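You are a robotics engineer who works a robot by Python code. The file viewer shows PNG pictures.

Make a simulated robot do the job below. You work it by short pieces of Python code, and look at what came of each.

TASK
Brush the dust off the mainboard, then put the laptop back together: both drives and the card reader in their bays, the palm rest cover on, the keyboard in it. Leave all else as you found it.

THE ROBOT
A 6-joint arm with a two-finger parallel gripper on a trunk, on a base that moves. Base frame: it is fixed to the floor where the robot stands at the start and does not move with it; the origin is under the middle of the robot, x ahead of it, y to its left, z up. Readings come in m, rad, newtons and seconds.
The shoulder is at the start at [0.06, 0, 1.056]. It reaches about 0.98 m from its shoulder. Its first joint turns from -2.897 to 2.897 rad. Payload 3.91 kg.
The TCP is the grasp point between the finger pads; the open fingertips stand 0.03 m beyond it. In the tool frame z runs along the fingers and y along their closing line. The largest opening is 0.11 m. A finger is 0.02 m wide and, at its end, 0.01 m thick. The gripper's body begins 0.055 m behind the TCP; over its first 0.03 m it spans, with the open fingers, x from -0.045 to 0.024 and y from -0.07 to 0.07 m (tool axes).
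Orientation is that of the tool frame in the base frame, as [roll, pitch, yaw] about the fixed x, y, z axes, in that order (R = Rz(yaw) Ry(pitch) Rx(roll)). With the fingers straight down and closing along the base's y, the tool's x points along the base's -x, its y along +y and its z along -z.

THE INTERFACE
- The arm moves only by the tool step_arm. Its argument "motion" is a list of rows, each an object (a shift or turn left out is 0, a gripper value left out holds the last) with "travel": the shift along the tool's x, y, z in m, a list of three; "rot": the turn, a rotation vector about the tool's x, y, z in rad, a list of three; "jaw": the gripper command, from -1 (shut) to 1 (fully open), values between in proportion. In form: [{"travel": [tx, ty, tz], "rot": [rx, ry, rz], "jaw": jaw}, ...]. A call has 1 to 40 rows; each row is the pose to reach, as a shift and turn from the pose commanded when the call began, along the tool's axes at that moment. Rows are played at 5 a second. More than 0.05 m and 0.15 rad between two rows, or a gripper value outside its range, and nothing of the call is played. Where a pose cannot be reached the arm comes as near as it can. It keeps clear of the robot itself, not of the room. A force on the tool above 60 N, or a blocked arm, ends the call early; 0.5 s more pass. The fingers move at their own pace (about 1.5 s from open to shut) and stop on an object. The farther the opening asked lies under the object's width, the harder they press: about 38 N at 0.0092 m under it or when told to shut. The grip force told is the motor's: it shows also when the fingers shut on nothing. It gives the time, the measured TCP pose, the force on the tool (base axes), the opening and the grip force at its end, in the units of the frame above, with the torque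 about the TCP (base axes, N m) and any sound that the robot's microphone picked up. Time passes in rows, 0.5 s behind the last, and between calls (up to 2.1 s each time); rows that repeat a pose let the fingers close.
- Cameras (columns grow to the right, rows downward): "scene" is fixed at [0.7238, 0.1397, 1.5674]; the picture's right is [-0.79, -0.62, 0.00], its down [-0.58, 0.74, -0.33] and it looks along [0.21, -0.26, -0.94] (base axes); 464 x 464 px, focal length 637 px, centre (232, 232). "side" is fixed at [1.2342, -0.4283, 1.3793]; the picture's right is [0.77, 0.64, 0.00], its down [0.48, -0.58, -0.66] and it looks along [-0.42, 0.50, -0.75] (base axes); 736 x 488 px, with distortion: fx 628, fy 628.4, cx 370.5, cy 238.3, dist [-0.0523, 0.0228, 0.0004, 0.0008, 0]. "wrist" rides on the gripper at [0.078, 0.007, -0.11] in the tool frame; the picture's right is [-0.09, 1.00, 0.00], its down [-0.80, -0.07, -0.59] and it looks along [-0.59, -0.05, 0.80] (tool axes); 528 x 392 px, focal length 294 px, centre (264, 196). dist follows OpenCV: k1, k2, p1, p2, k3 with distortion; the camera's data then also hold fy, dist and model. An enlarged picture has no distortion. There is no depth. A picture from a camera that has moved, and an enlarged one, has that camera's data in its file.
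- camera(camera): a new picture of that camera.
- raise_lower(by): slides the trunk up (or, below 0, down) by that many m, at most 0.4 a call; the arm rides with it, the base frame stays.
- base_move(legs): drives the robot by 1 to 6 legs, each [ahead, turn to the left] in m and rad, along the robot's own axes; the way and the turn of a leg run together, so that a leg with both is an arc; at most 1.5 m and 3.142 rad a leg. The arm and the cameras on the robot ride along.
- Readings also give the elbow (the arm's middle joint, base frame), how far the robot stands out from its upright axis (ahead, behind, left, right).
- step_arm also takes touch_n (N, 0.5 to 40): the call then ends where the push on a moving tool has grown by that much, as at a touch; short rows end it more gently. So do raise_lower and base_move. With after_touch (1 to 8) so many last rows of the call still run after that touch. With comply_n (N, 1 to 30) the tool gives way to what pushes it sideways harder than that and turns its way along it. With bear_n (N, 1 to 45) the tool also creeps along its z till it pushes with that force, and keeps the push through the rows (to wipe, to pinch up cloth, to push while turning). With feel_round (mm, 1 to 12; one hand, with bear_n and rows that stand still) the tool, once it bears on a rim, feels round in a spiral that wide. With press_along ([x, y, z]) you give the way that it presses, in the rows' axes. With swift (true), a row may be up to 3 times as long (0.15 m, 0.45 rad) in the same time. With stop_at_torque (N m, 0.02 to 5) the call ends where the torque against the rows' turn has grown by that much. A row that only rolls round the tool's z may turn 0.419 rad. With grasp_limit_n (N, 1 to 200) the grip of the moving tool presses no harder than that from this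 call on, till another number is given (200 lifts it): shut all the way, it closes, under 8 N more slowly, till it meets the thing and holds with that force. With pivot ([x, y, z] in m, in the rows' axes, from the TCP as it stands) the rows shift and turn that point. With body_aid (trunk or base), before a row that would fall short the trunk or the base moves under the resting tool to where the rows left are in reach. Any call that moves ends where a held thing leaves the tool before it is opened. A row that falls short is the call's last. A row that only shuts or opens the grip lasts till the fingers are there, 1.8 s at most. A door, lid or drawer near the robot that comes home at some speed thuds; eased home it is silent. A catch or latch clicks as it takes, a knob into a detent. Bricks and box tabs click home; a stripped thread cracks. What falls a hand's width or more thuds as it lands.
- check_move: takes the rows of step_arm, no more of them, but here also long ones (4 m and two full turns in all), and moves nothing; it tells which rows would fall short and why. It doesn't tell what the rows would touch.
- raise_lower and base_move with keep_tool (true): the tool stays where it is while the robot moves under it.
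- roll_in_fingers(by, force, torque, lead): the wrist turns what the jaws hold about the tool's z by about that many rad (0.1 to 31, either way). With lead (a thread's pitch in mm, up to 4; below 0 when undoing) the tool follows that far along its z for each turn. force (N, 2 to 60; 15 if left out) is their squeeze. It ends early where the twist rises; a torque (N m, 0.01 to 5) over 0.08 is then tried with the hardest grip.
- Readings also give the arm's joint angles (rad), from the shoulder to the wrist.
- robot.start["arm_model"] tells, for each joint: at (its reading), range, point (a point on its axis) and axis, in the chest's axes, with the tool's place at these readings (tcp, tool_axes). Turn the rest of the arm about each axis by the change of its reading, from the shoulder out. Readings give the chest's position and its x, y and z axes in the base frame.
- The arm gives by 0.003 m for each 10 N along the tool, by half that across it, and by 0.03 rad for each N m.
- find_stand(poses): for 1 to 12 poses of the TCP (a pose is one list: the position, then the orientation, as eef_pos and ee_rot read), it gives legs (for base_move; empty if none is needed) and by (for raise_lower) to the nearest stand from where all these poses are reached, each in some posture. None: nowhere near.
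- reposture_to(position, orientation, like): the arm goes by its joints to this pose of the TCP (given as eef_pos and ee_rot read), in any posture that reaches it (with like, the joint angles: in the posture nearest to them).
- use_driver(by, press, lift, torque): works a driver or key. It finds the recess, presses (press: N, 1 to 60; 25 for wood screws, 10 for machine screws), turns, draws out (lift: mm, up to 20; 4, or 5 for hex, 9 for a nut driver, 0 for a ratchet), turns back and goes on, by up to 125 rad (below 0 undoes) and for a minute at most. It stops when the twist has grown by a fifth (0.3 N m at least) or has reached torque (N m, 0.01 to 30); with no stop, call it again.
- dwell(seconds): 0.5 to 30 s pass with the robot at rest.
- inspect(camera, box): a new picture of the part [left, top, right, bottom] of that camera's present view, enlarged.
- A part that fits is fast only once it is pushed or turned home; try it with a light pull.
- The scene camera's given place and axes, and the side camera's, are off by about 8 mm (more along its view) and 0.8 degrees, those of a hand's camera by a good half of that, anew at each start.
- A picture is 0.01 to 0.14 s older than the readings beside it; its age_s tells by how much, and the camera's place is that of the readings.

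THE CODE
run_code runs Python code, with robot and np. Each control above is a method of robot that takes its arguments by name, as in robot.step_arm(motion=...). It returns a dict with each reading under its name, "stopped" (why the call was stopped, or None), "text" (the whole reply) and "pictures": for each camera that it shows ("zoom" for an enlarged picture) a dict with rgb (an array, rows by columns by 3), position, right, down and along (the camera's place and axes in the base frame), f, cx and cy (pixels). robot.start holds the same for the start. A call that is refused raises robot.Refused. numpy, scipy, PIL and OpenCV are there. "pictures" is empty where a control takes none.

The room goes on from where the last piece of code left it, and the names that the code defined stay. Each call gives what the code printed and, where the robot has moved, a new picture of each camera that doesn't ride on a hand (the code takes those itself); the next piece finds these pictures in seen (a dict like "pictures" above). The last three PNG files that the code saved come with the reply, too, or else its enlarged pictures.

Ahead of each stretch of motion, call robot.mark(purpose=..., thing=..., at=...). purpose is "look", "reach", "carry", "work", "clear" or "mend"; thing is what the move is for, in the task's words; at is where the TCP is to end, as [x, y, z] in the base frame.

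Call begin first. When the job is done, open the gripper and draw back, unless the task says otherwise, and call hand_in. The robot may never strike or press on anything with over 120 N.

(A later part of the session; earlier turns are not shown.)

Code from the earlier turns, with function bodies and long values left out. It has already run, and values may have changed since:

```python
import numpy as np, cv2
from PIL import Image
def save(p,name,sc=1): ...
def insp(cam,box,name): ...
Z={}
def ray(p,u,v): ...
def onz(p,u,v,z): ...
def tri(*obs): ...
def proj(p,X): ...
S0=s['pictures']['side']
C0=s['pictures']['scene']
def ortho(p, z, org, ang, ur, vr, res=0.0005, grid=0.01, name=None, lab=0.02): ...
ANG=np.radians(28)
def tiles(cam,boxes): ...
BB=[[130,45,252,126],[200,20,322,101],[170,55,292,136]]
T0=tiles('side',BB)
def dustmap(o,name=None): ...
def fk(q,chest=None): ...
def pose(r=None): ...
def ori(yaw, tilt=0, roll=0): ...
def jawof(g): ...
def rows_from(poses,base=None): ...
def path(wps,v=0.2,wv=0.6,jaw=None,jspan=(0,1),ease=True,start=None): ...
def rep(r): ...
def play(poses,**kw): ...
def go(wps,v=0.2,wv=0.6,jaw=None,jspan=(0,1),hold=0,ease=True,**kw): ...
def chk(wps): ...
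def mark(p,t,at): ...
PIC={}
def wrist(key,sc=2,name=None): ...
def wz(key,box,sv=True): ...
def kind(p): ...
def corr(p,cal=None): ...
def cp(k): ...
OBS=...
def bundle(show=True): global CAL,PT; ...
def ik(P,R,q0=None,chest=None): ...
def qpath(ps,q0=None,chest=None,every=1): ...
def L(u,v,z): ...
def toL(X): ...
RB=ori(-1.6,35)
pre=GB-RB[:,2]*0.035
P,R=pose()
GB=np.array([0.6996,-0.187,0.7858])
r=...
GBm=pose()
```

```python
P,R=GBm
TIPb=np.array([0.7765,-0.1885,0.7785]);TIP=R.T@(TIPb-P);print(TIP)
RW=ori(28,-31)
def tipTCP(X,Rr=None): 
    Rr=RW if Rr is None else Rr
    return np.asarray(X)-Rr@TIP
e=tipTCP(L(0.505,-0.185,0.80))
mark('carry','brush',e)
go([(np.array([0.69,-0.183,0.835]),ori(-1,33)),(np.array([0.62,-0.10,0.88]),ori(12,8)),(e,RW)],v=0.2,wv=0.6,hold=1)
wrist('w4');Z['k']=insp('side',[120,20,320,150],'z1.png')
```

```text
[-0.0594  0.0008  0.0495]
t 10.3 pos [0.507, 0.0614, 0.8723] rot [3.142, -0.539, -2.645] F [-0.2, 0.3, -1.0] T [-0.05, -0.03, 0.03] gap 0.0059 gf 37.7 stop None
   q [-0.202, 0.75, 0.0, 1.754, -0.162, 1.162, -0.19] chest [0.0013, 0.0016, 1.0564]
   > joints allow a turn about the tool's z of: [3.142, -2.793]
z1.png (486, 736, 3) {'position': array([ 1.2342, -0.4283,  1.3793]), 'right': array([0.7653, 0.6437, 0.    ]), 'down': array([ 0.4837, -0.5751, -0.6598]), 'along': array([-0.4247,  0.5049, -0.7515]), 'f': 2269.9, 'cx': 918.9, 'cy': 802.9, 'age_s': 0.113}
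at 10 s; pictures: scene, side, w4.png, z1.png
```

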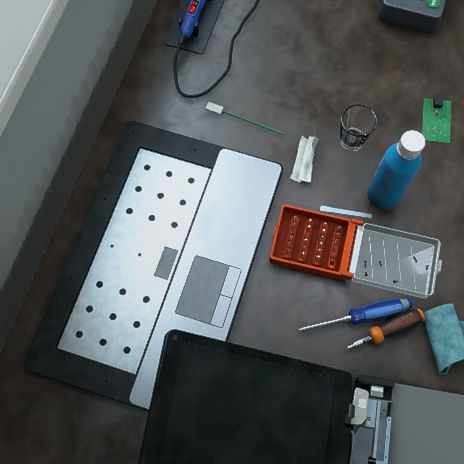

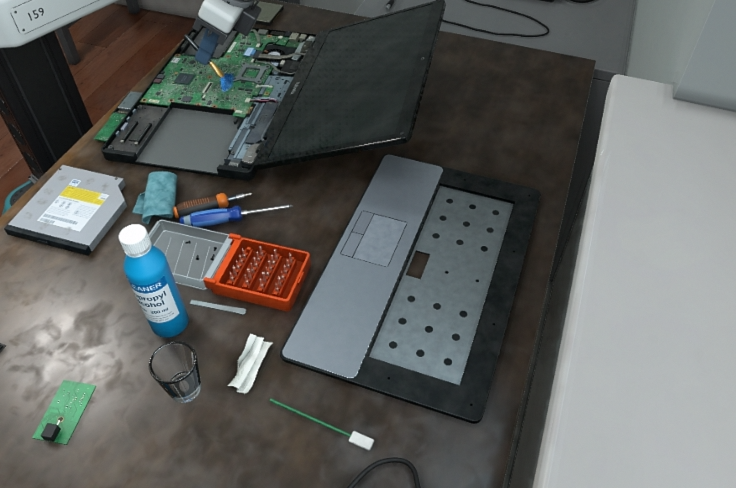

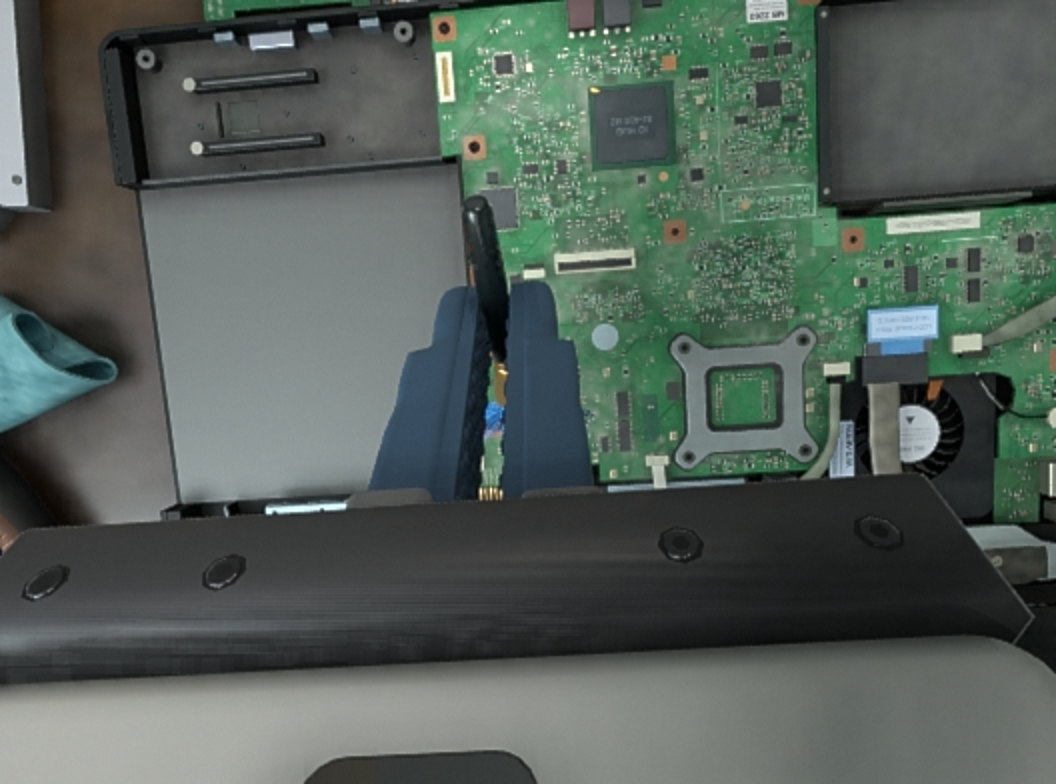

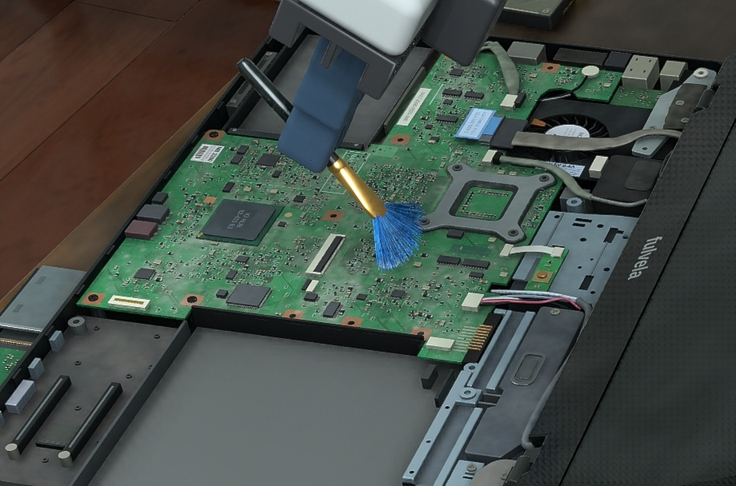

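```python
PIC['zk4']=Z['k']
wz('w4a',[40,0,240,110]);wz('w4b',[270,0,528,190]);wz('w4c',[270,110,528,250]);wz('w4d',[0,70,240,270],sv=False)
P,R=pose();print(proj(cp('zk4'),P+R@TIP))
```

```text
[420.8873 245.573 ]
at 10 s; pictures: w4a.png, w4b.png, w4c.png
```

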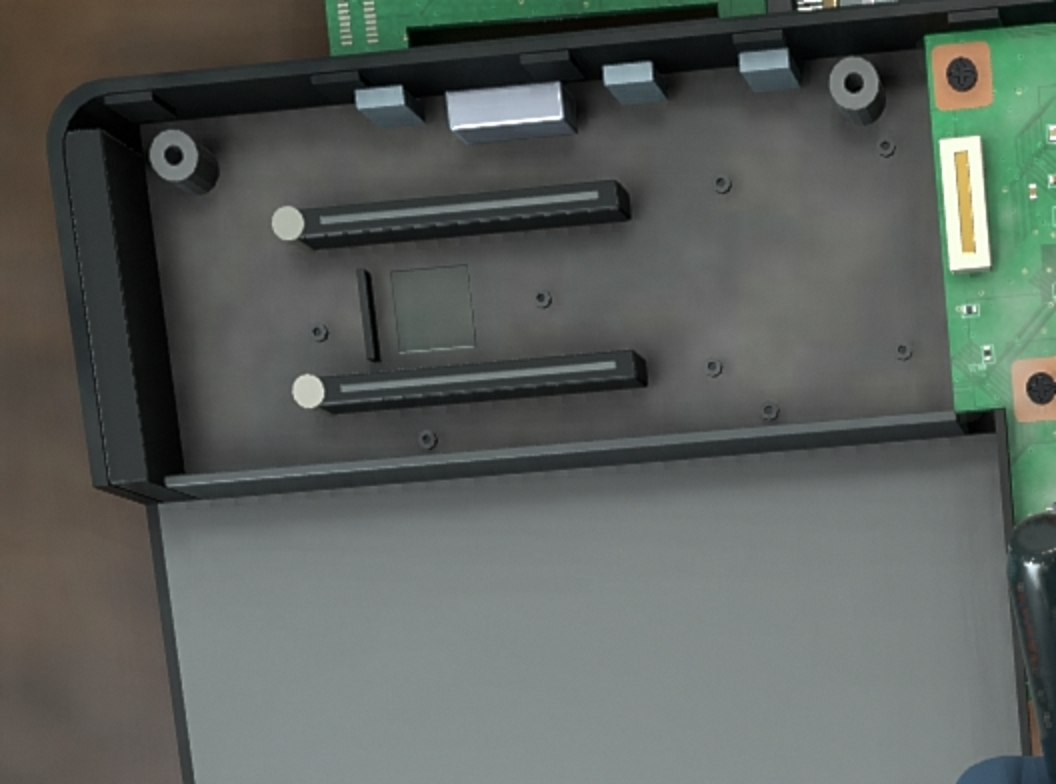

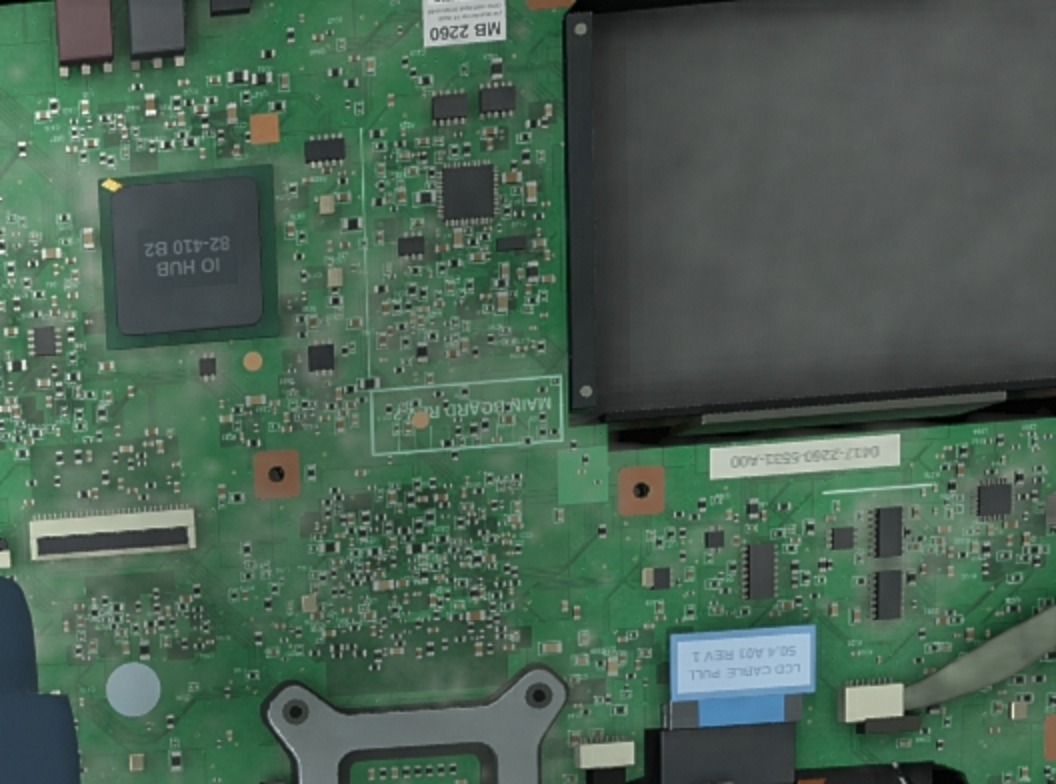

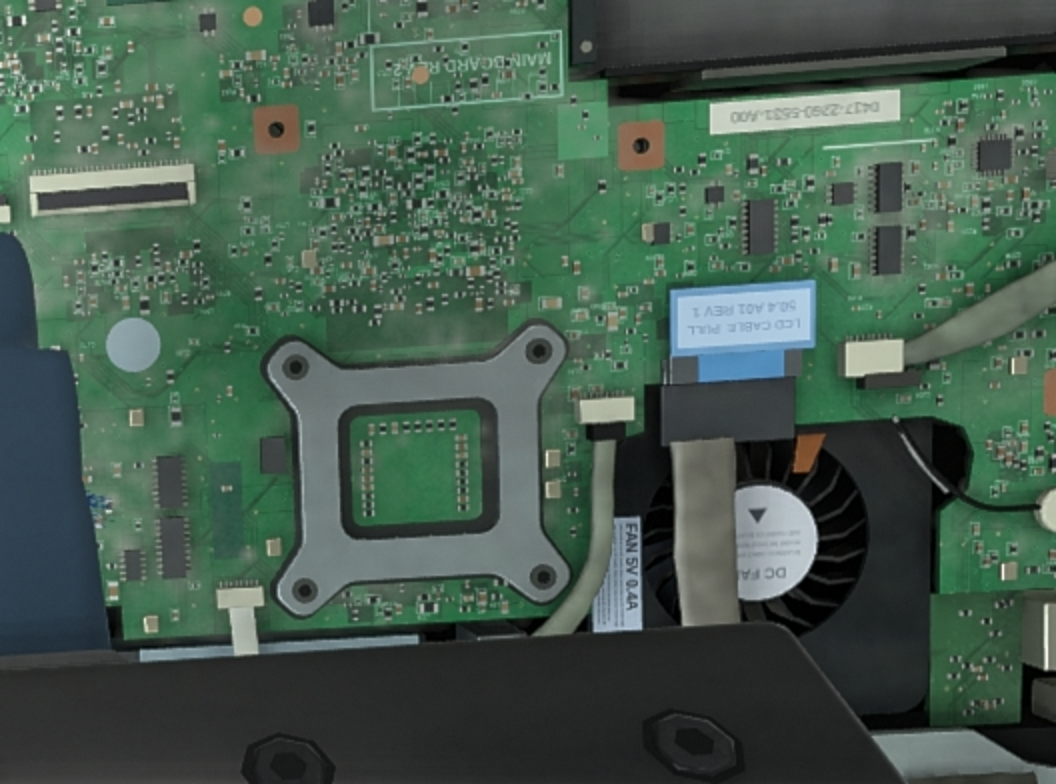

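```python
def h(k,u,v): return (k,u/2,v/2)
OBS['pin1'].append(h('w4a',288,223));OBS['pin2'].append(h('w4a',308,391));OBS['boss'].append(h('w4a',173,155));OBS['boss2'].append(h('w4a',854,81))
OBS.update({'bs1':[h('w4a',962,74),('zd',425,93)],'bs2':[h('w4a',1041,388),('zd',588,97)],
'hA':[h('w4b',277,474),('zb',262,339)],'hB':[h('w4b',641,490),('zb',341,250),('zbay',465,340)],'disc':[h('w4b',133,689),('zb',328,393)],
'bar1':[h('w4b',580,29),('zbay',135,322)],'bar2':[h('w4b',586,391),('zbay',379,350)],
'cpu1':[h('w4c',295,367),('zb',370,346)],'cpu2':[h('w4c',539,351),('zb',408,283)],'cpu3':[h('w4c',304,591),('zb',475,359)],'cpu4':[h('w4c',543,577),('zb',512,294)],
'fl1':[h('w4a',320,332),('zd',346,361)],'fl2':[h('w4a',543,299),('zd',400,274)],'fl3':[h('w4a',723,184),('zd',400,201)],'fl4':[h('w4a',904,352),('zd',530,156)]})
OBS['dvds2'].append(h('w4',16,180))
bundle(False)
for n in ['pin1','pin2','boss','boss2','bs1','bs2','hA','hB','disc','bar1','bar2','cpu1','cpu2','cpu3','cpu4','fl1','fl2','fl3','fl4','dvds2']: print(n,toL(PT[n]))
o=ortho([corr(t) for t in [S0]+T0],PT['hA'][2],(0,0),ANG,(0.33,0.56),(-0.23,0.04),res=0.00025,grid=0.01,lab=0.01,name='o1.png')
```

```text
cal [[ 0.0049 -0.0014  0.0038 -0.0014  0.0053  0.0011]
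 [-0.0005 -0.0029 -0.0011  0.0019  0.0003  0.0028]
 [-0.0031 -0.0005 -0.0051  0.0046 -0.0037  0.0017]] finger [0.0095 0.0294] cost 15.48635801722999
worst mm [(('ortip', 'w1'), np.float64(1.2)), (('pcb1', 'C0'), np.float64(1.2)), (('boss2', 'w4a'), np.float64(0.8)), (('collar', 'w1a'), np.float64(0.7)), (('collar', 'zf'), np.float64(0.7)), (('f', 'w1c', 1), np.float64(0.7)), (('yel', 'w0'), np.float64(0.6)), (('pcb1', 'w2'), np.float64(0.5))] median 0.19355555326437138
pin1 [ 0.3597 -0.3084  0.7655]
pin2 [ 0.3838 -0.3087  0.7655]
boss [ 0.3488 -0.3246  0.7657]
boss2 [ 0.348  -0.2226  0.7658]
bs1 [ 0.3486 -0.2063  0.7672]
bs2 [ 0.3927 -0.1984  0.7667]
hA [ 0.4302 -0.123   0.7664]
hB [ 0.438  -0.0555  0.766 ]
disc [ 0.4689 -0.1522  0.7666]
bar1 [ 0.3555 -0.0654  0.7666]
bar2 [ 0.4196 -0.0657  0.7672]
cpu1 [ 0.4753 -0.1219  0.7686]
cpu2 [ 0.4751 -0.0761  0.7683]
cpu3 [ 0.5189 -0.122   0.7688]
cpu4 [ 0.519  -0.0762  0.7688]
fl1 [ 0.3737 -0.3083  0.7608]
fl2 [ 0.3719 -0.2733  0.7611]
fl3 [ 0.3577 -0.2443  0.7607]
fl4 [ 0.3838 -0.2193  0.761 ]
dvds2 [ 0.3894 -0.3858  0.7637]
at 10 s; pictures: o1.png
```

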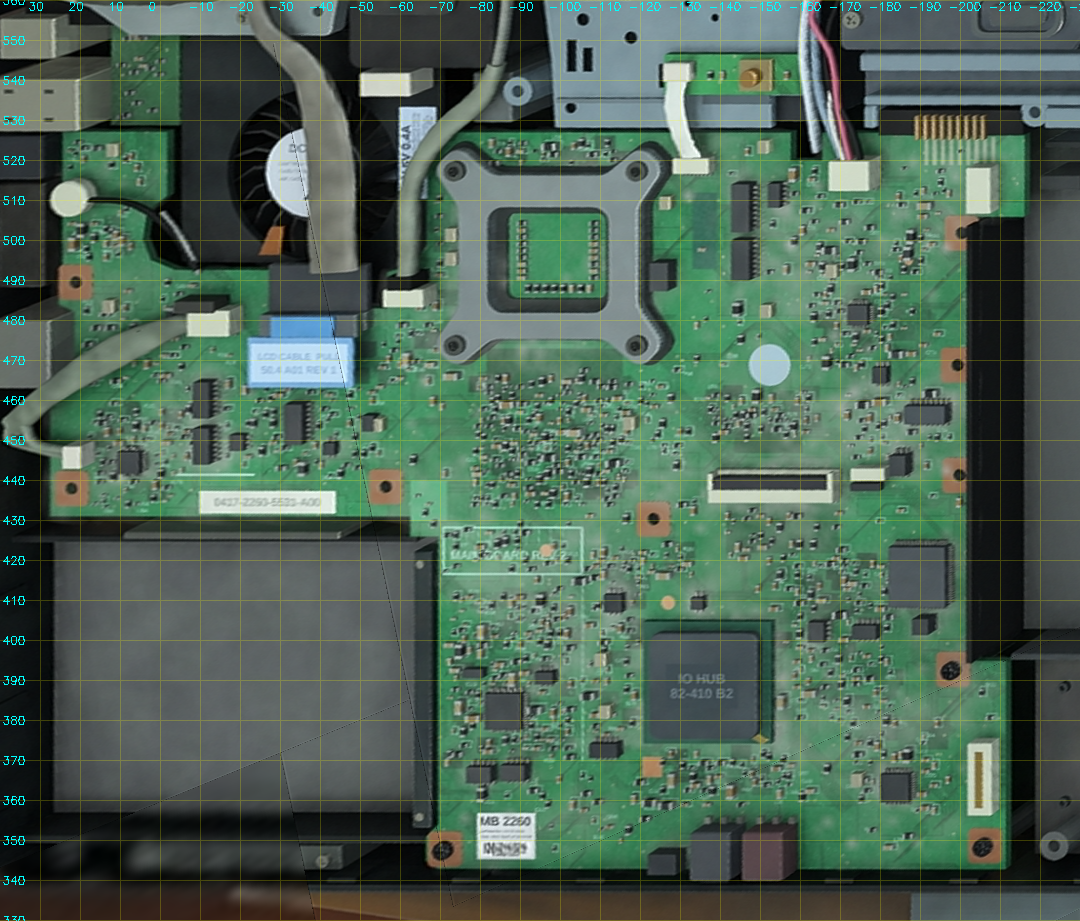

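```python
F0=robot.dwell(seconds=0.5);print(F0['wrist_force'],F0['ft_torque'])
e=tipTCP(L(0.508,-0.185,0.763))
mark('work','mainboard dust',e)
r=go([(e,RW)],v=0.04,touch_n=2,hold=2)
P,R=pose();print(toL(P+R@TIP))
Z['k']=insp('side',[170,50,290,130],'z1.png')
```

```text
[-0.6, -0.6, 0.3] [0.03, 0.02, 0.03]
t 13.0 pos [0.5142, 0.0611, 0.8361] rot [3.14, -0.538, -2.655] F [-0.4, 0.2, 0.3] T [0.03, 0.0, 0.0] gap 0.0059 gf 37.8 stop None
   q [-0.199, 0.829, 0.0, 1.721, -0.161, 1.117, -0.178] chest [0.0012, 0.0015, 1.0564]
   > mean force: [-0.16, 0.09, 0.15]
   > joints allow a turn about the tool's z of: [3.142, -2.793]
[ 0.5084 -0.1866  0.7631]
z1.png (486, 736, 3) {'position': array([ 1.2342, -0.4283,  1.3793]), 'right': array([0.7653, 0.6437, 0.    ]), 'down': array([ 0.4837, -0.5751, -0.6598]), 'along': array([-0.4247,  0.5049, -0.7515]), 'f': 3743.4, 'cx': 1212.5, 'cy': 1133.3, 'age_s': 0.128}
at 13 s; pictures: scene, side, z1.png
```

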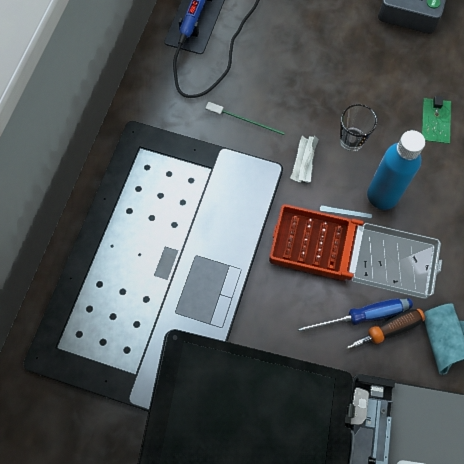

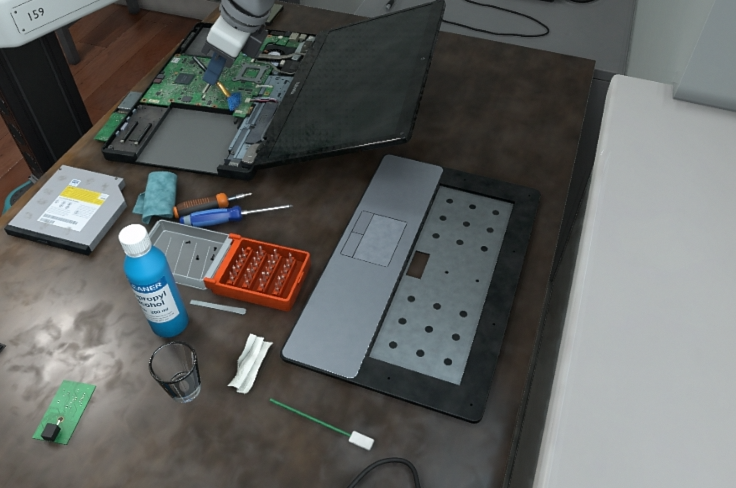

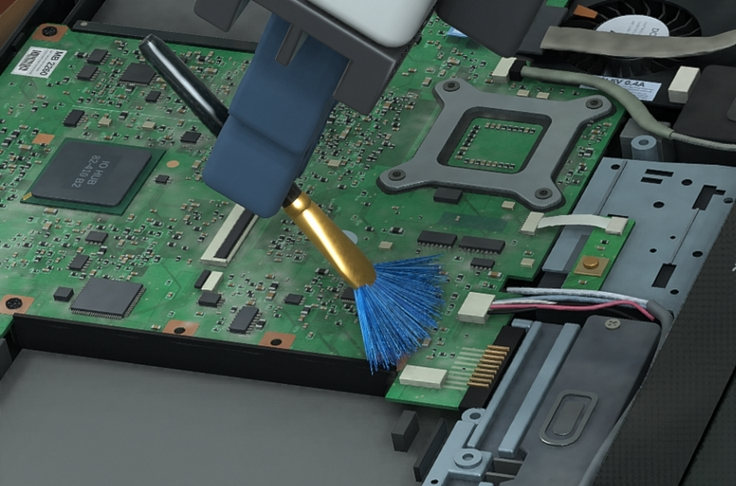

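```python
print(proj(corr(Z['k']),P+R@TIP))
ZB=0.759
a=tipTCP(L(0.508,-0.187,ZB));e=tipTCP(L(0.335,-0.190,ZB))
mark('work','mainboard dust',e)
r=go([(tipTCP(L(0.50,-0.187,ZB)),RW),(e,RW)],v=0.08,hold=2)
P,R=pose();print(toL(P+R@TIP))
def boardpic(name='o1.png'):
    T=tiles('side',BB)
    o=ortho([corr(t) for t in T],0.7663,(0,0),ANG,(0.33,0.56),(-0.23,0.04),res=0.00025,grid=None,name=name)
    return o
board0=ortho([corr(t) for t in T0],0.7663,(0,0),ANG,(0.33,0.56),(-0.23,0.04),res=0.00025,grid=None)
b1=boardpic();dustmap(b1,'d1.png');wrist('w5');
```

```text
[433.4738 342.3048]
t 16.1 pos [0.3628, -0.0236, 0.832] rot [-3.141, -0.546, -2.654] F [-0.5, -0.3, 0.1] T [-0.01, -0.02, 0.04] gap 0.0059 gf 38.2 stop None
   q [-0.066, 0.634, 0.0, 2.25, -0.304, 0.789, -0.147] chest [0.0012, 0.0015, 1.0563]
   > mean force: [0.08, -0.11, -0.32]
   > joints allow a turn about the tool's z of: [3.142, -2.793]
[ 0.3343 -0.1904  0.7588]
at 16 s; pictures: scene, side, o1.png, d1.png, w5.png
```

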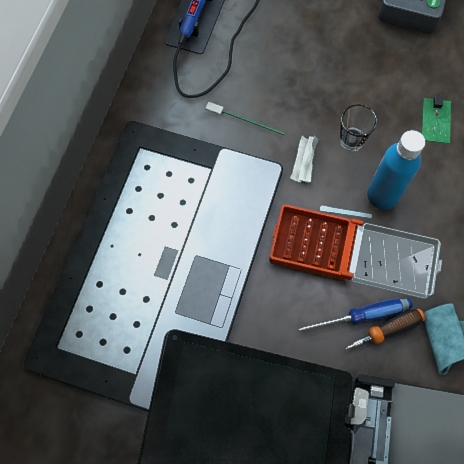

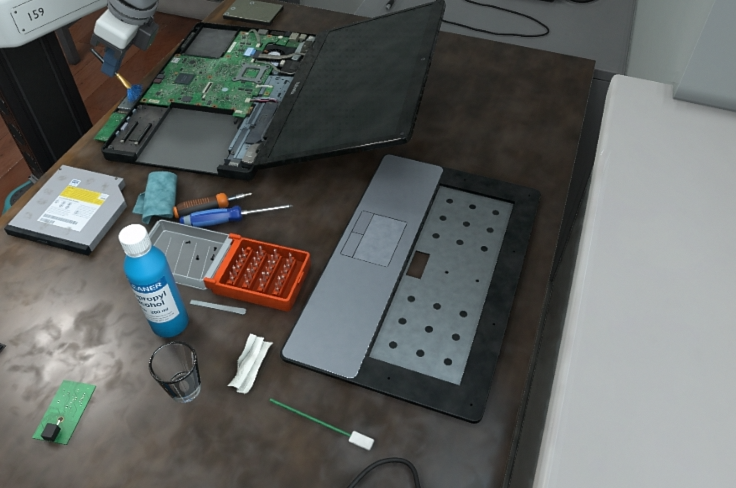

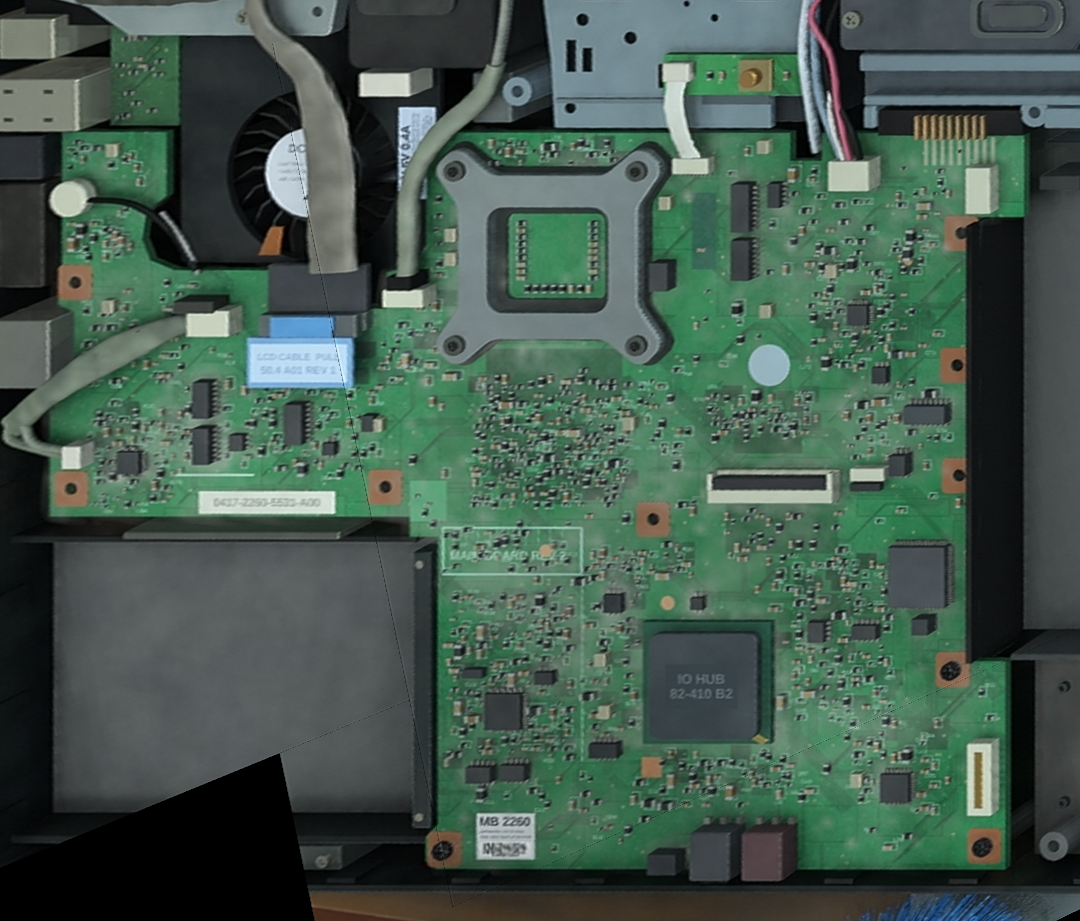

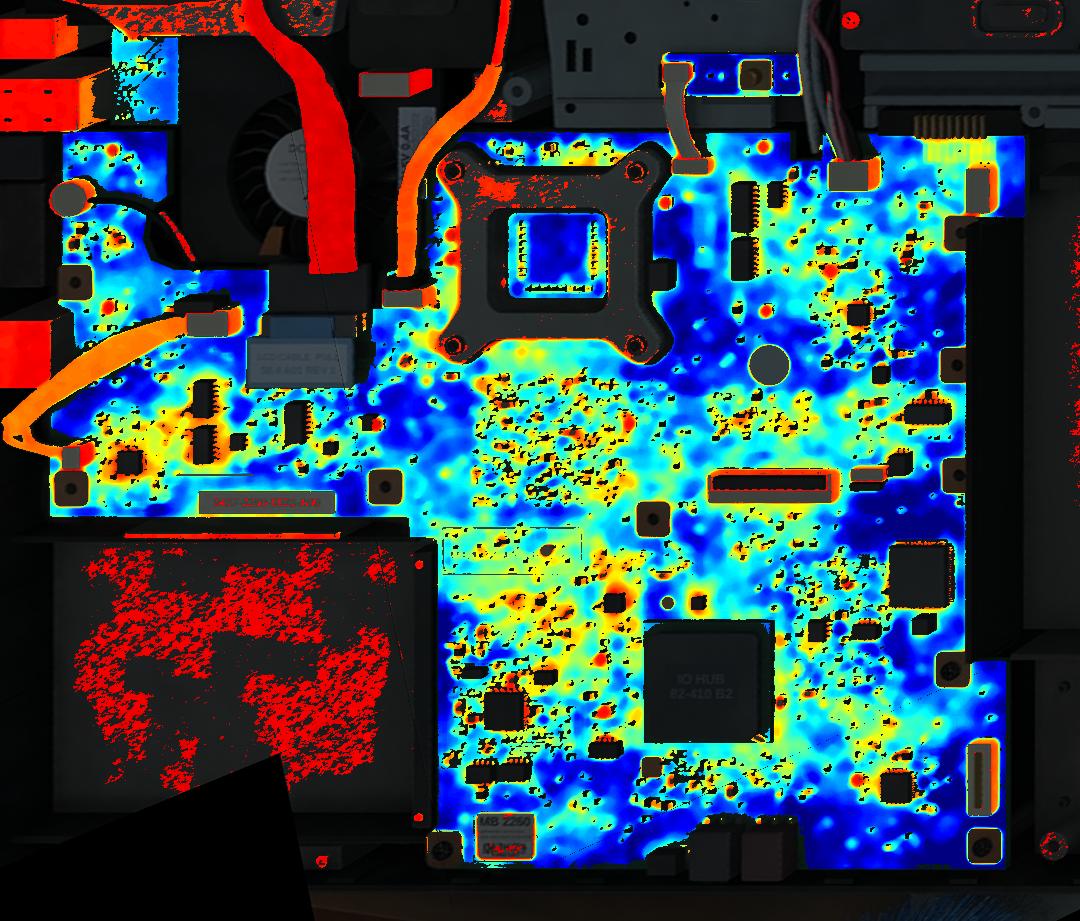

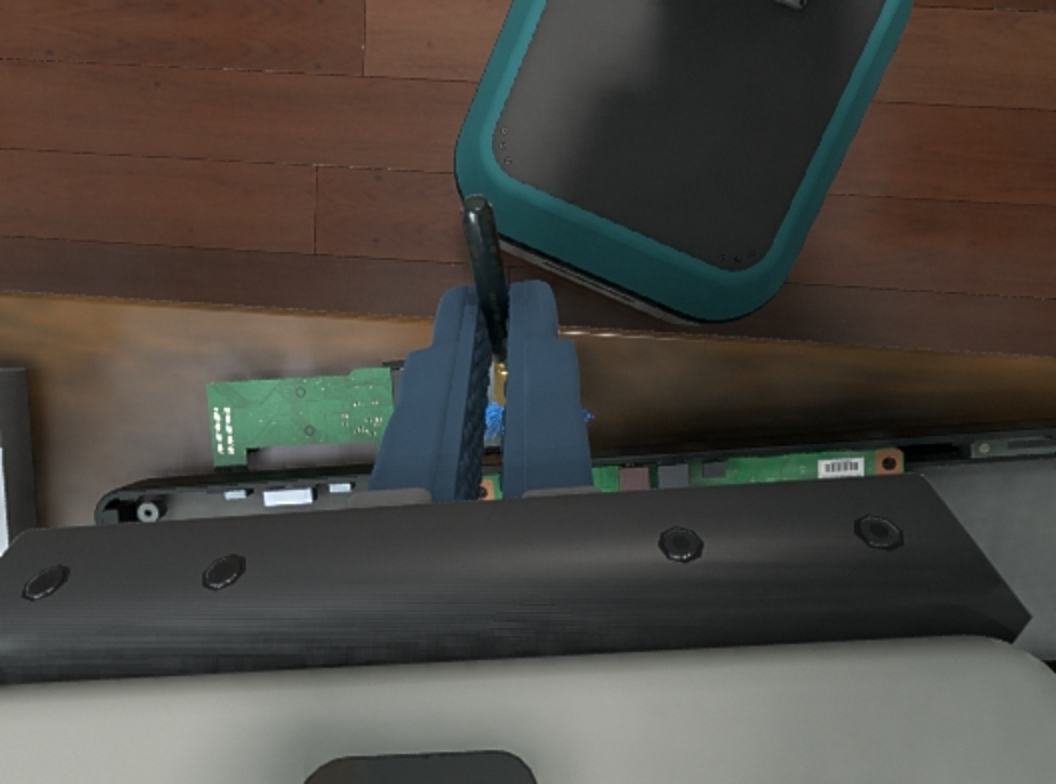

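```python
def dmap(o,ref=None,sg=6):
    ref=board0 if ref is None else ref
    f=o.astype(float)+1;g=ref.astype(float)+1
    m=((g[...,1]>95)&(g[...,1]<175)&(g[...,1]>g[...,0]*1.12)&(g[...,1]>g[...,2]*1.1)).astype(np.uint8)
    m=cv2.erode(m,np.ones((5,5),np.uint8)).astype(float)
    r=f[...,0]/f[...,1]
    W=cv2.GaussianBlur(m,(0,0),sg)
    return cv2.GaussianBlur(r*m,(0,0),sg)/(W+1e-6),W>0.12
def show(v,m,lo,hi,o,name):
    vis=cv2.applyColorMap(np.clip((v-lo)/(hi-lo)*255,0,255).astype(np.uint8),cv2.COLORMAP_JET)[...,::-1]
    out=np.ascontiguousarray(np.where(m[...,None],vis,o//3).astype(np.uint8))
    for u in range(340,560,20): cv2.putText(out,str(u),(2,int((560-u)*4)+4),0,0.45,(255,255,255),1)
    for vv in range(-220,40,20): cv2.putText(out,str(vv),(int((40-vv)*4)-14,12),0,0.45,(255,255,255),1)
    if name: Image.fromarray(out).save(name)
    return out
d0,m0=dmap(board0);d1,_=dmap(b1)
show(d0-d1,m0,-0.03,0.15,b1,'d1.png');show(d0,m0,0.4,0.85,b1,'d0.png')
for c in range(700,1020,20):
    mm=m0[200:850,c:c+20];a=d0[200:850,c:c+20][mm];b=d1[200:850,c:c+20][mm]
    print(round(40-(c+10)/4),np.round(np.polyfit(a,b,1),2),round(a.mean(),3),round(b.mean(),3))
print(np.percentile(d0[m0],[1,5,50,95]))
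wz('w5a',[90,160,230,260]);wz('w5b',[0,140,140,280],sv=False);wz('w5c',[380,170,528,270],sv=False)
```

```text
-138 [ 1.   -0.02] 0.6 0.582
-142 [ 0.98 -0.02] 0.632 0.603
-148 [ 1.   -0.04] 0.66 0.617
-152 [ 0.94 -0.02] 0.686 0.626
-158 [ 0.93 -0.02] 0.687 0.622
-162 [0.88 0.02] 0.665 0.604
-168 [0.86 0.03] 0.657 0.597
-172 [0.86 0.03] 0.656 0.594
-178 [0.88 0.02] 0.642 0.58
-182 [ 0.91 -0.01] 0.627 0.56
-188 [ 0.88 -0.01] 0.615 0.537
-192 [ 0.94 -0.04] 0.602 0.525
-198 [0.85 0.01] 0.6 0.519
-202 [0.78 0.05] 0.594 0.515
-208 [0.88 0.01] 0.55 0.498
-212 [0.82 0.05] 0.499 0.457
[0.4405 0.4681 0.6089 0.7625]
at 16 s; pictures: d1.png, d0.png, w5a.png
```

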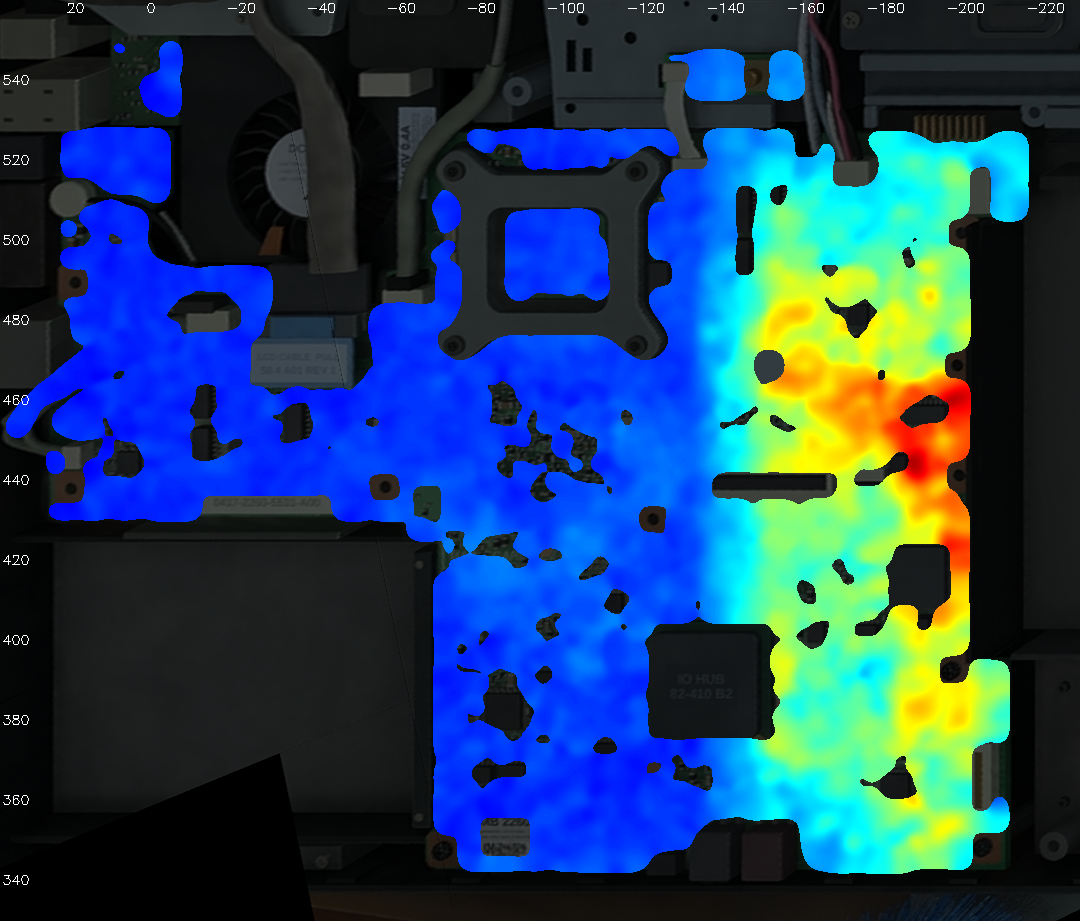

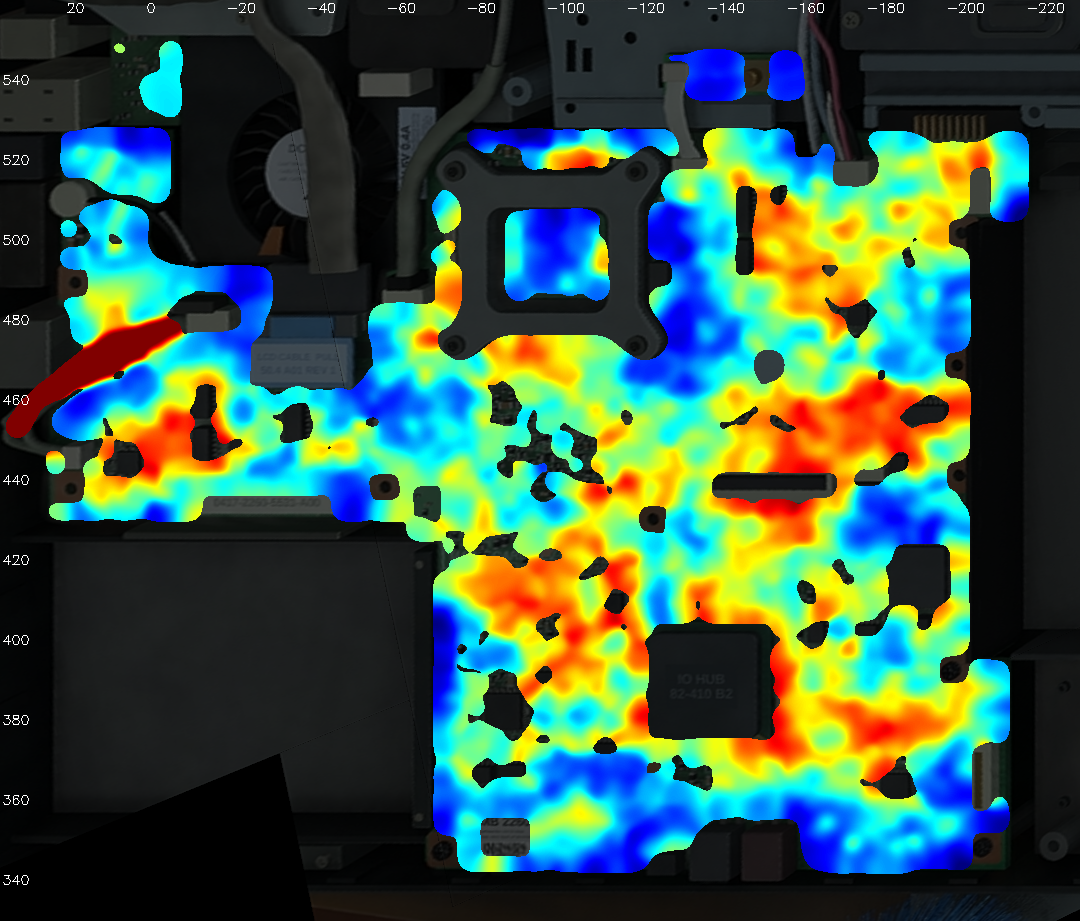

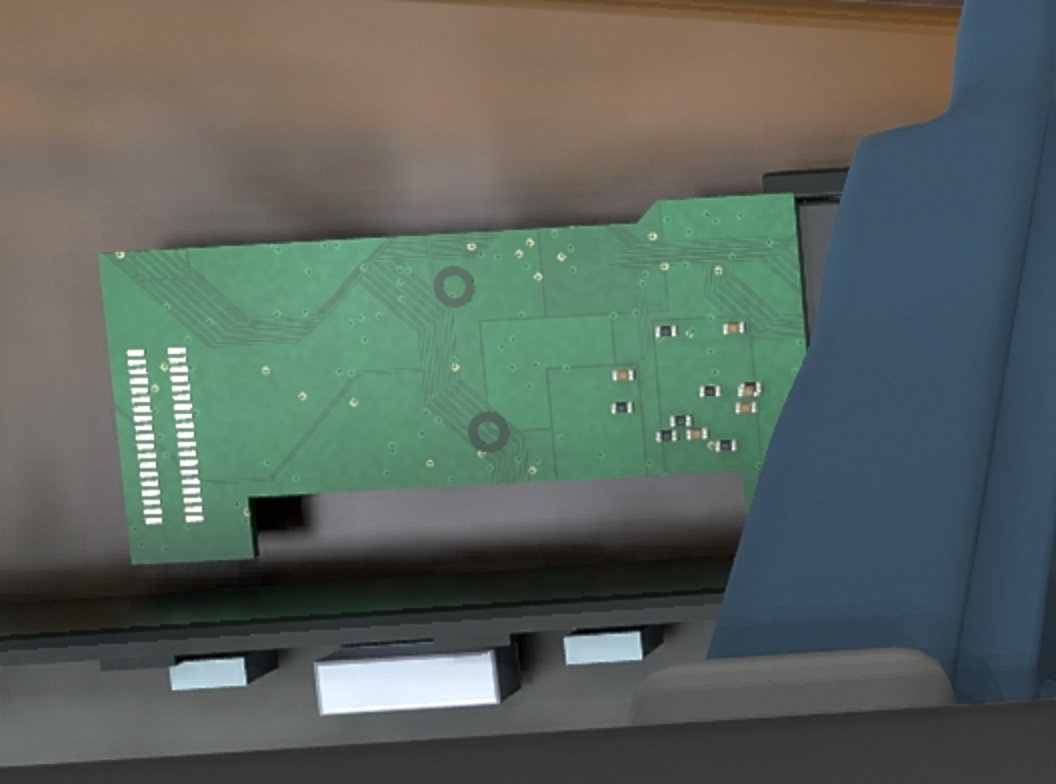

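```python
def strokes(lanes,vs=0.11,vr=0.2,zb=ZB,zl=0.778):
    cur=pose();ps=[]
    for v,u0,u1 in lanes:
        t0=toL(cur[0]+cur[1]@TIP)
        mid1=L(t0[0]+0.012,t0[1]+(v-t0[1])*0.1,zl);mid2=L(u0-0.015,v,zl+0.002)
        a=path([(tipTCP(mid1),RW),(tipTCP(mid2),RW),(tipTCP(L(u0,v,zb+0.003)),RW)],v=vr,start=cur)
        cur=(a[-1][0],a[-1][1])
        b=path([(tipTCP(L(u0-0.012,v,zb)),RW),(tipTCP(L(u1,v,zb)),RW)],v=vs,start=cur)
        cur=(b[-1][0],b[-1][1]);ps.append(a+b)
    out=[];
    for p_ in ps:
        if out and len(out[-1])+len(p_)<=40: out[-1]+=p_
        else: out.append(list(p_))
    for ch in out:
        mark('work','mainboard dust',ch[-1][0])
        r=play(ch)
        if r['stopped']: break
strokes([(-0.195,0.53,0.338),(-0.168,0.53,0.338),(-0.140,0.53,0.338),(-0.112,0.53,0.338),(-0.085,0.53,0.338)])
b2=boardpic();d2,_=dmap(b2)
show(d2,m0,0.35,0.8,b2,'d0.png');wrist('w6');
```

```text
t 23.7 pos [0.3564, -0.0013, 0.8338] rot [-3.141, -0.537, -2.654] F [-0.2, 0.1, -0.4] T [0.04, -0.02, 0.02] gap 0.0059 gf 38.8 stop None
   q [-0.122, 0.62, 0.0, 2.272, -0.265, 0.775, -0.126] chest [0.0011, 0.0014, 1.0564]
   > joints allow a turn about the tool's z of: [3.142, -2.793]
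t 31.3 pos [0.3285, 0.0463, 0.8312] rot [-3.139, -0.544, -2.652] F [-0.2, -0.5, 1.0] T [0.01, -0.03, -0.01] gap 0.0059 gf 38.0 stop None
   q [-0.262, 0.613, 0.0, 2.321, -0.176, 0.749, -0.065] chest [0.0012, 0.0014, 1.0564]
   > joints allow a turn about the tool's z of: [2.967, -2.793]
t 35.3 pos [0.3155, 0.0717, 0.8316] rot [-3.141, -0.539, -2.653] F [-0.3, -0.2, 0.9] T [0.04, -0.04, 0.02] gap 0.0059 gf 38.2 stop None
   q [-0.335, 0.604, 0.0, 2.339, -0.12, 0.735, -0.044] chest [0.0012, 0.0015, 1.0564]
   > joints allow a turn about the tool's z of: [2.967, -2.967]
at 35 s; pictures: scene, side, o1.png, d0.png, w6.png
```

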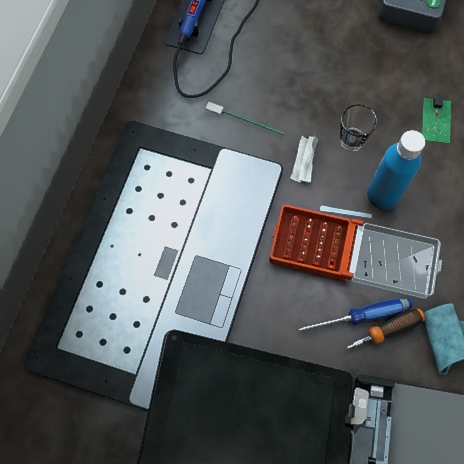

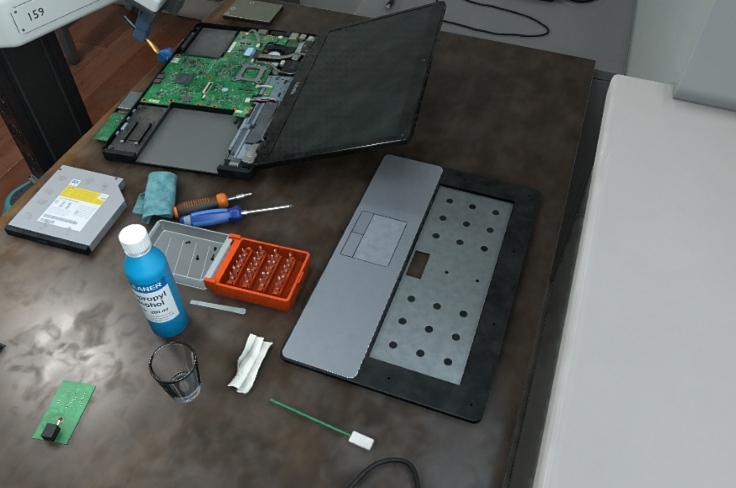

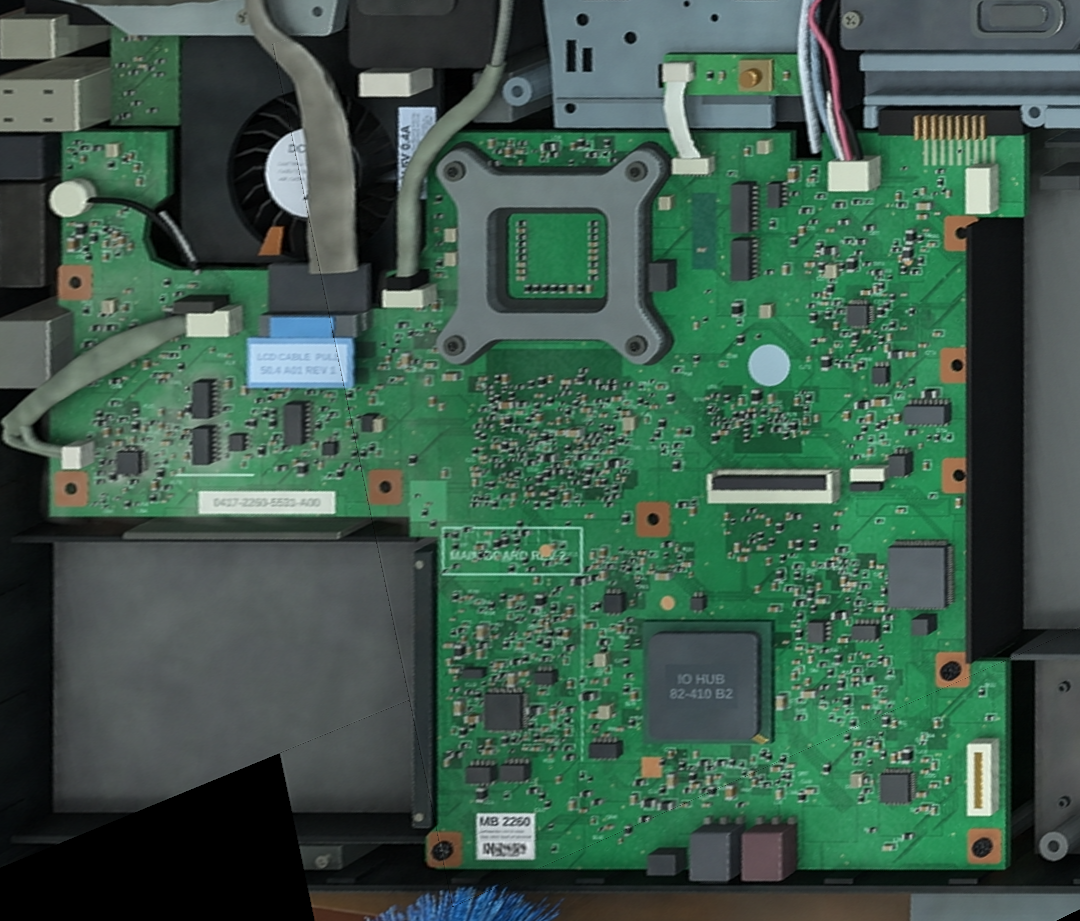

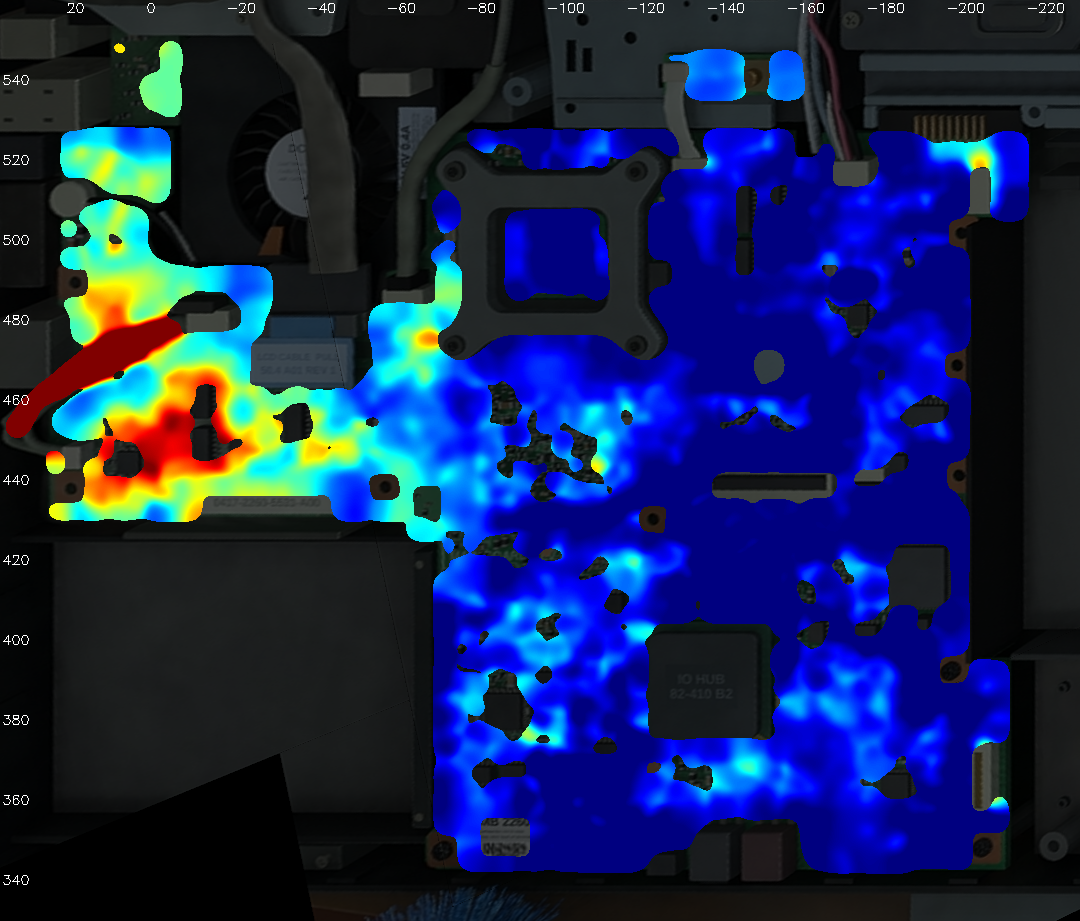

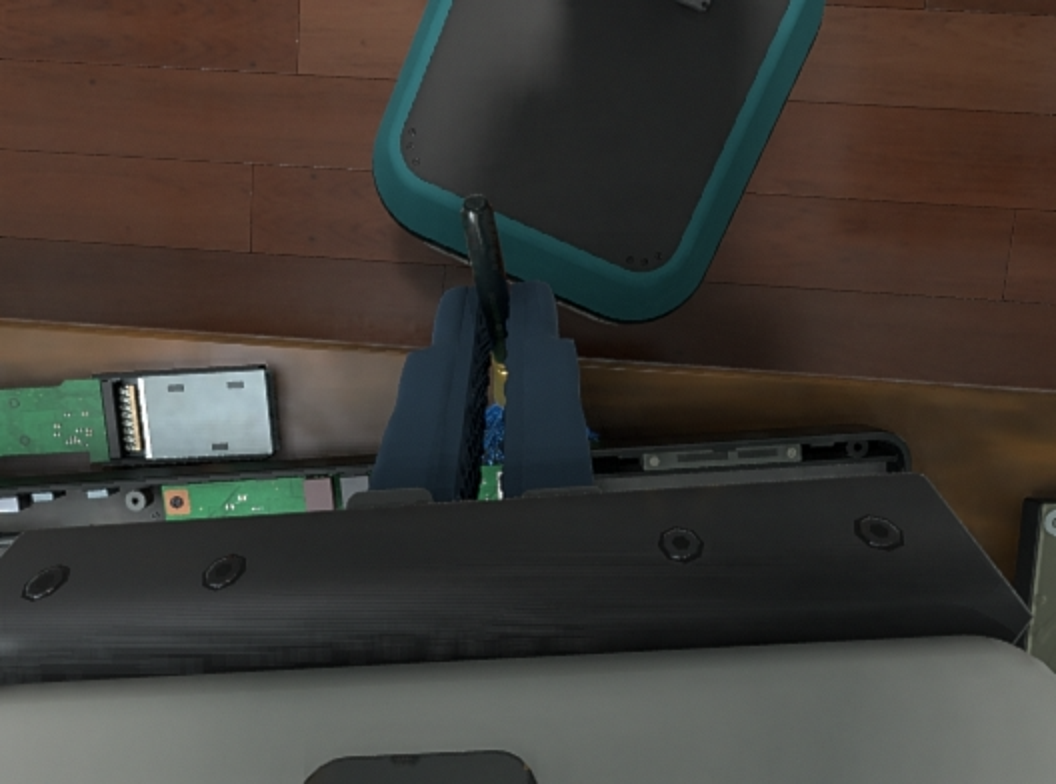

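```python
wz('w6a',[0,165,150,270]);wz('w6b',[300,190,528,300],sv=False)
a=S0['rgb'];b=seen['side']['rgb']
c=np.hstack([a[0:170,330:460],b[0:170,330:460]]);Image.fromarray(c).resize((1040,680),Image.BICUBIC).save('o1.png')
a=C0['rgb'];b=seen['scene']['rgb']
c=np.hstack([a[310:440,130:260],b[310:440,130:260]]);Image.fromarray(c).resize((1040,520),Image.BICUBIC).save('o2.png')
```

```text
at 35 s; pictures: w6a.png, o1.png, o2.png
```

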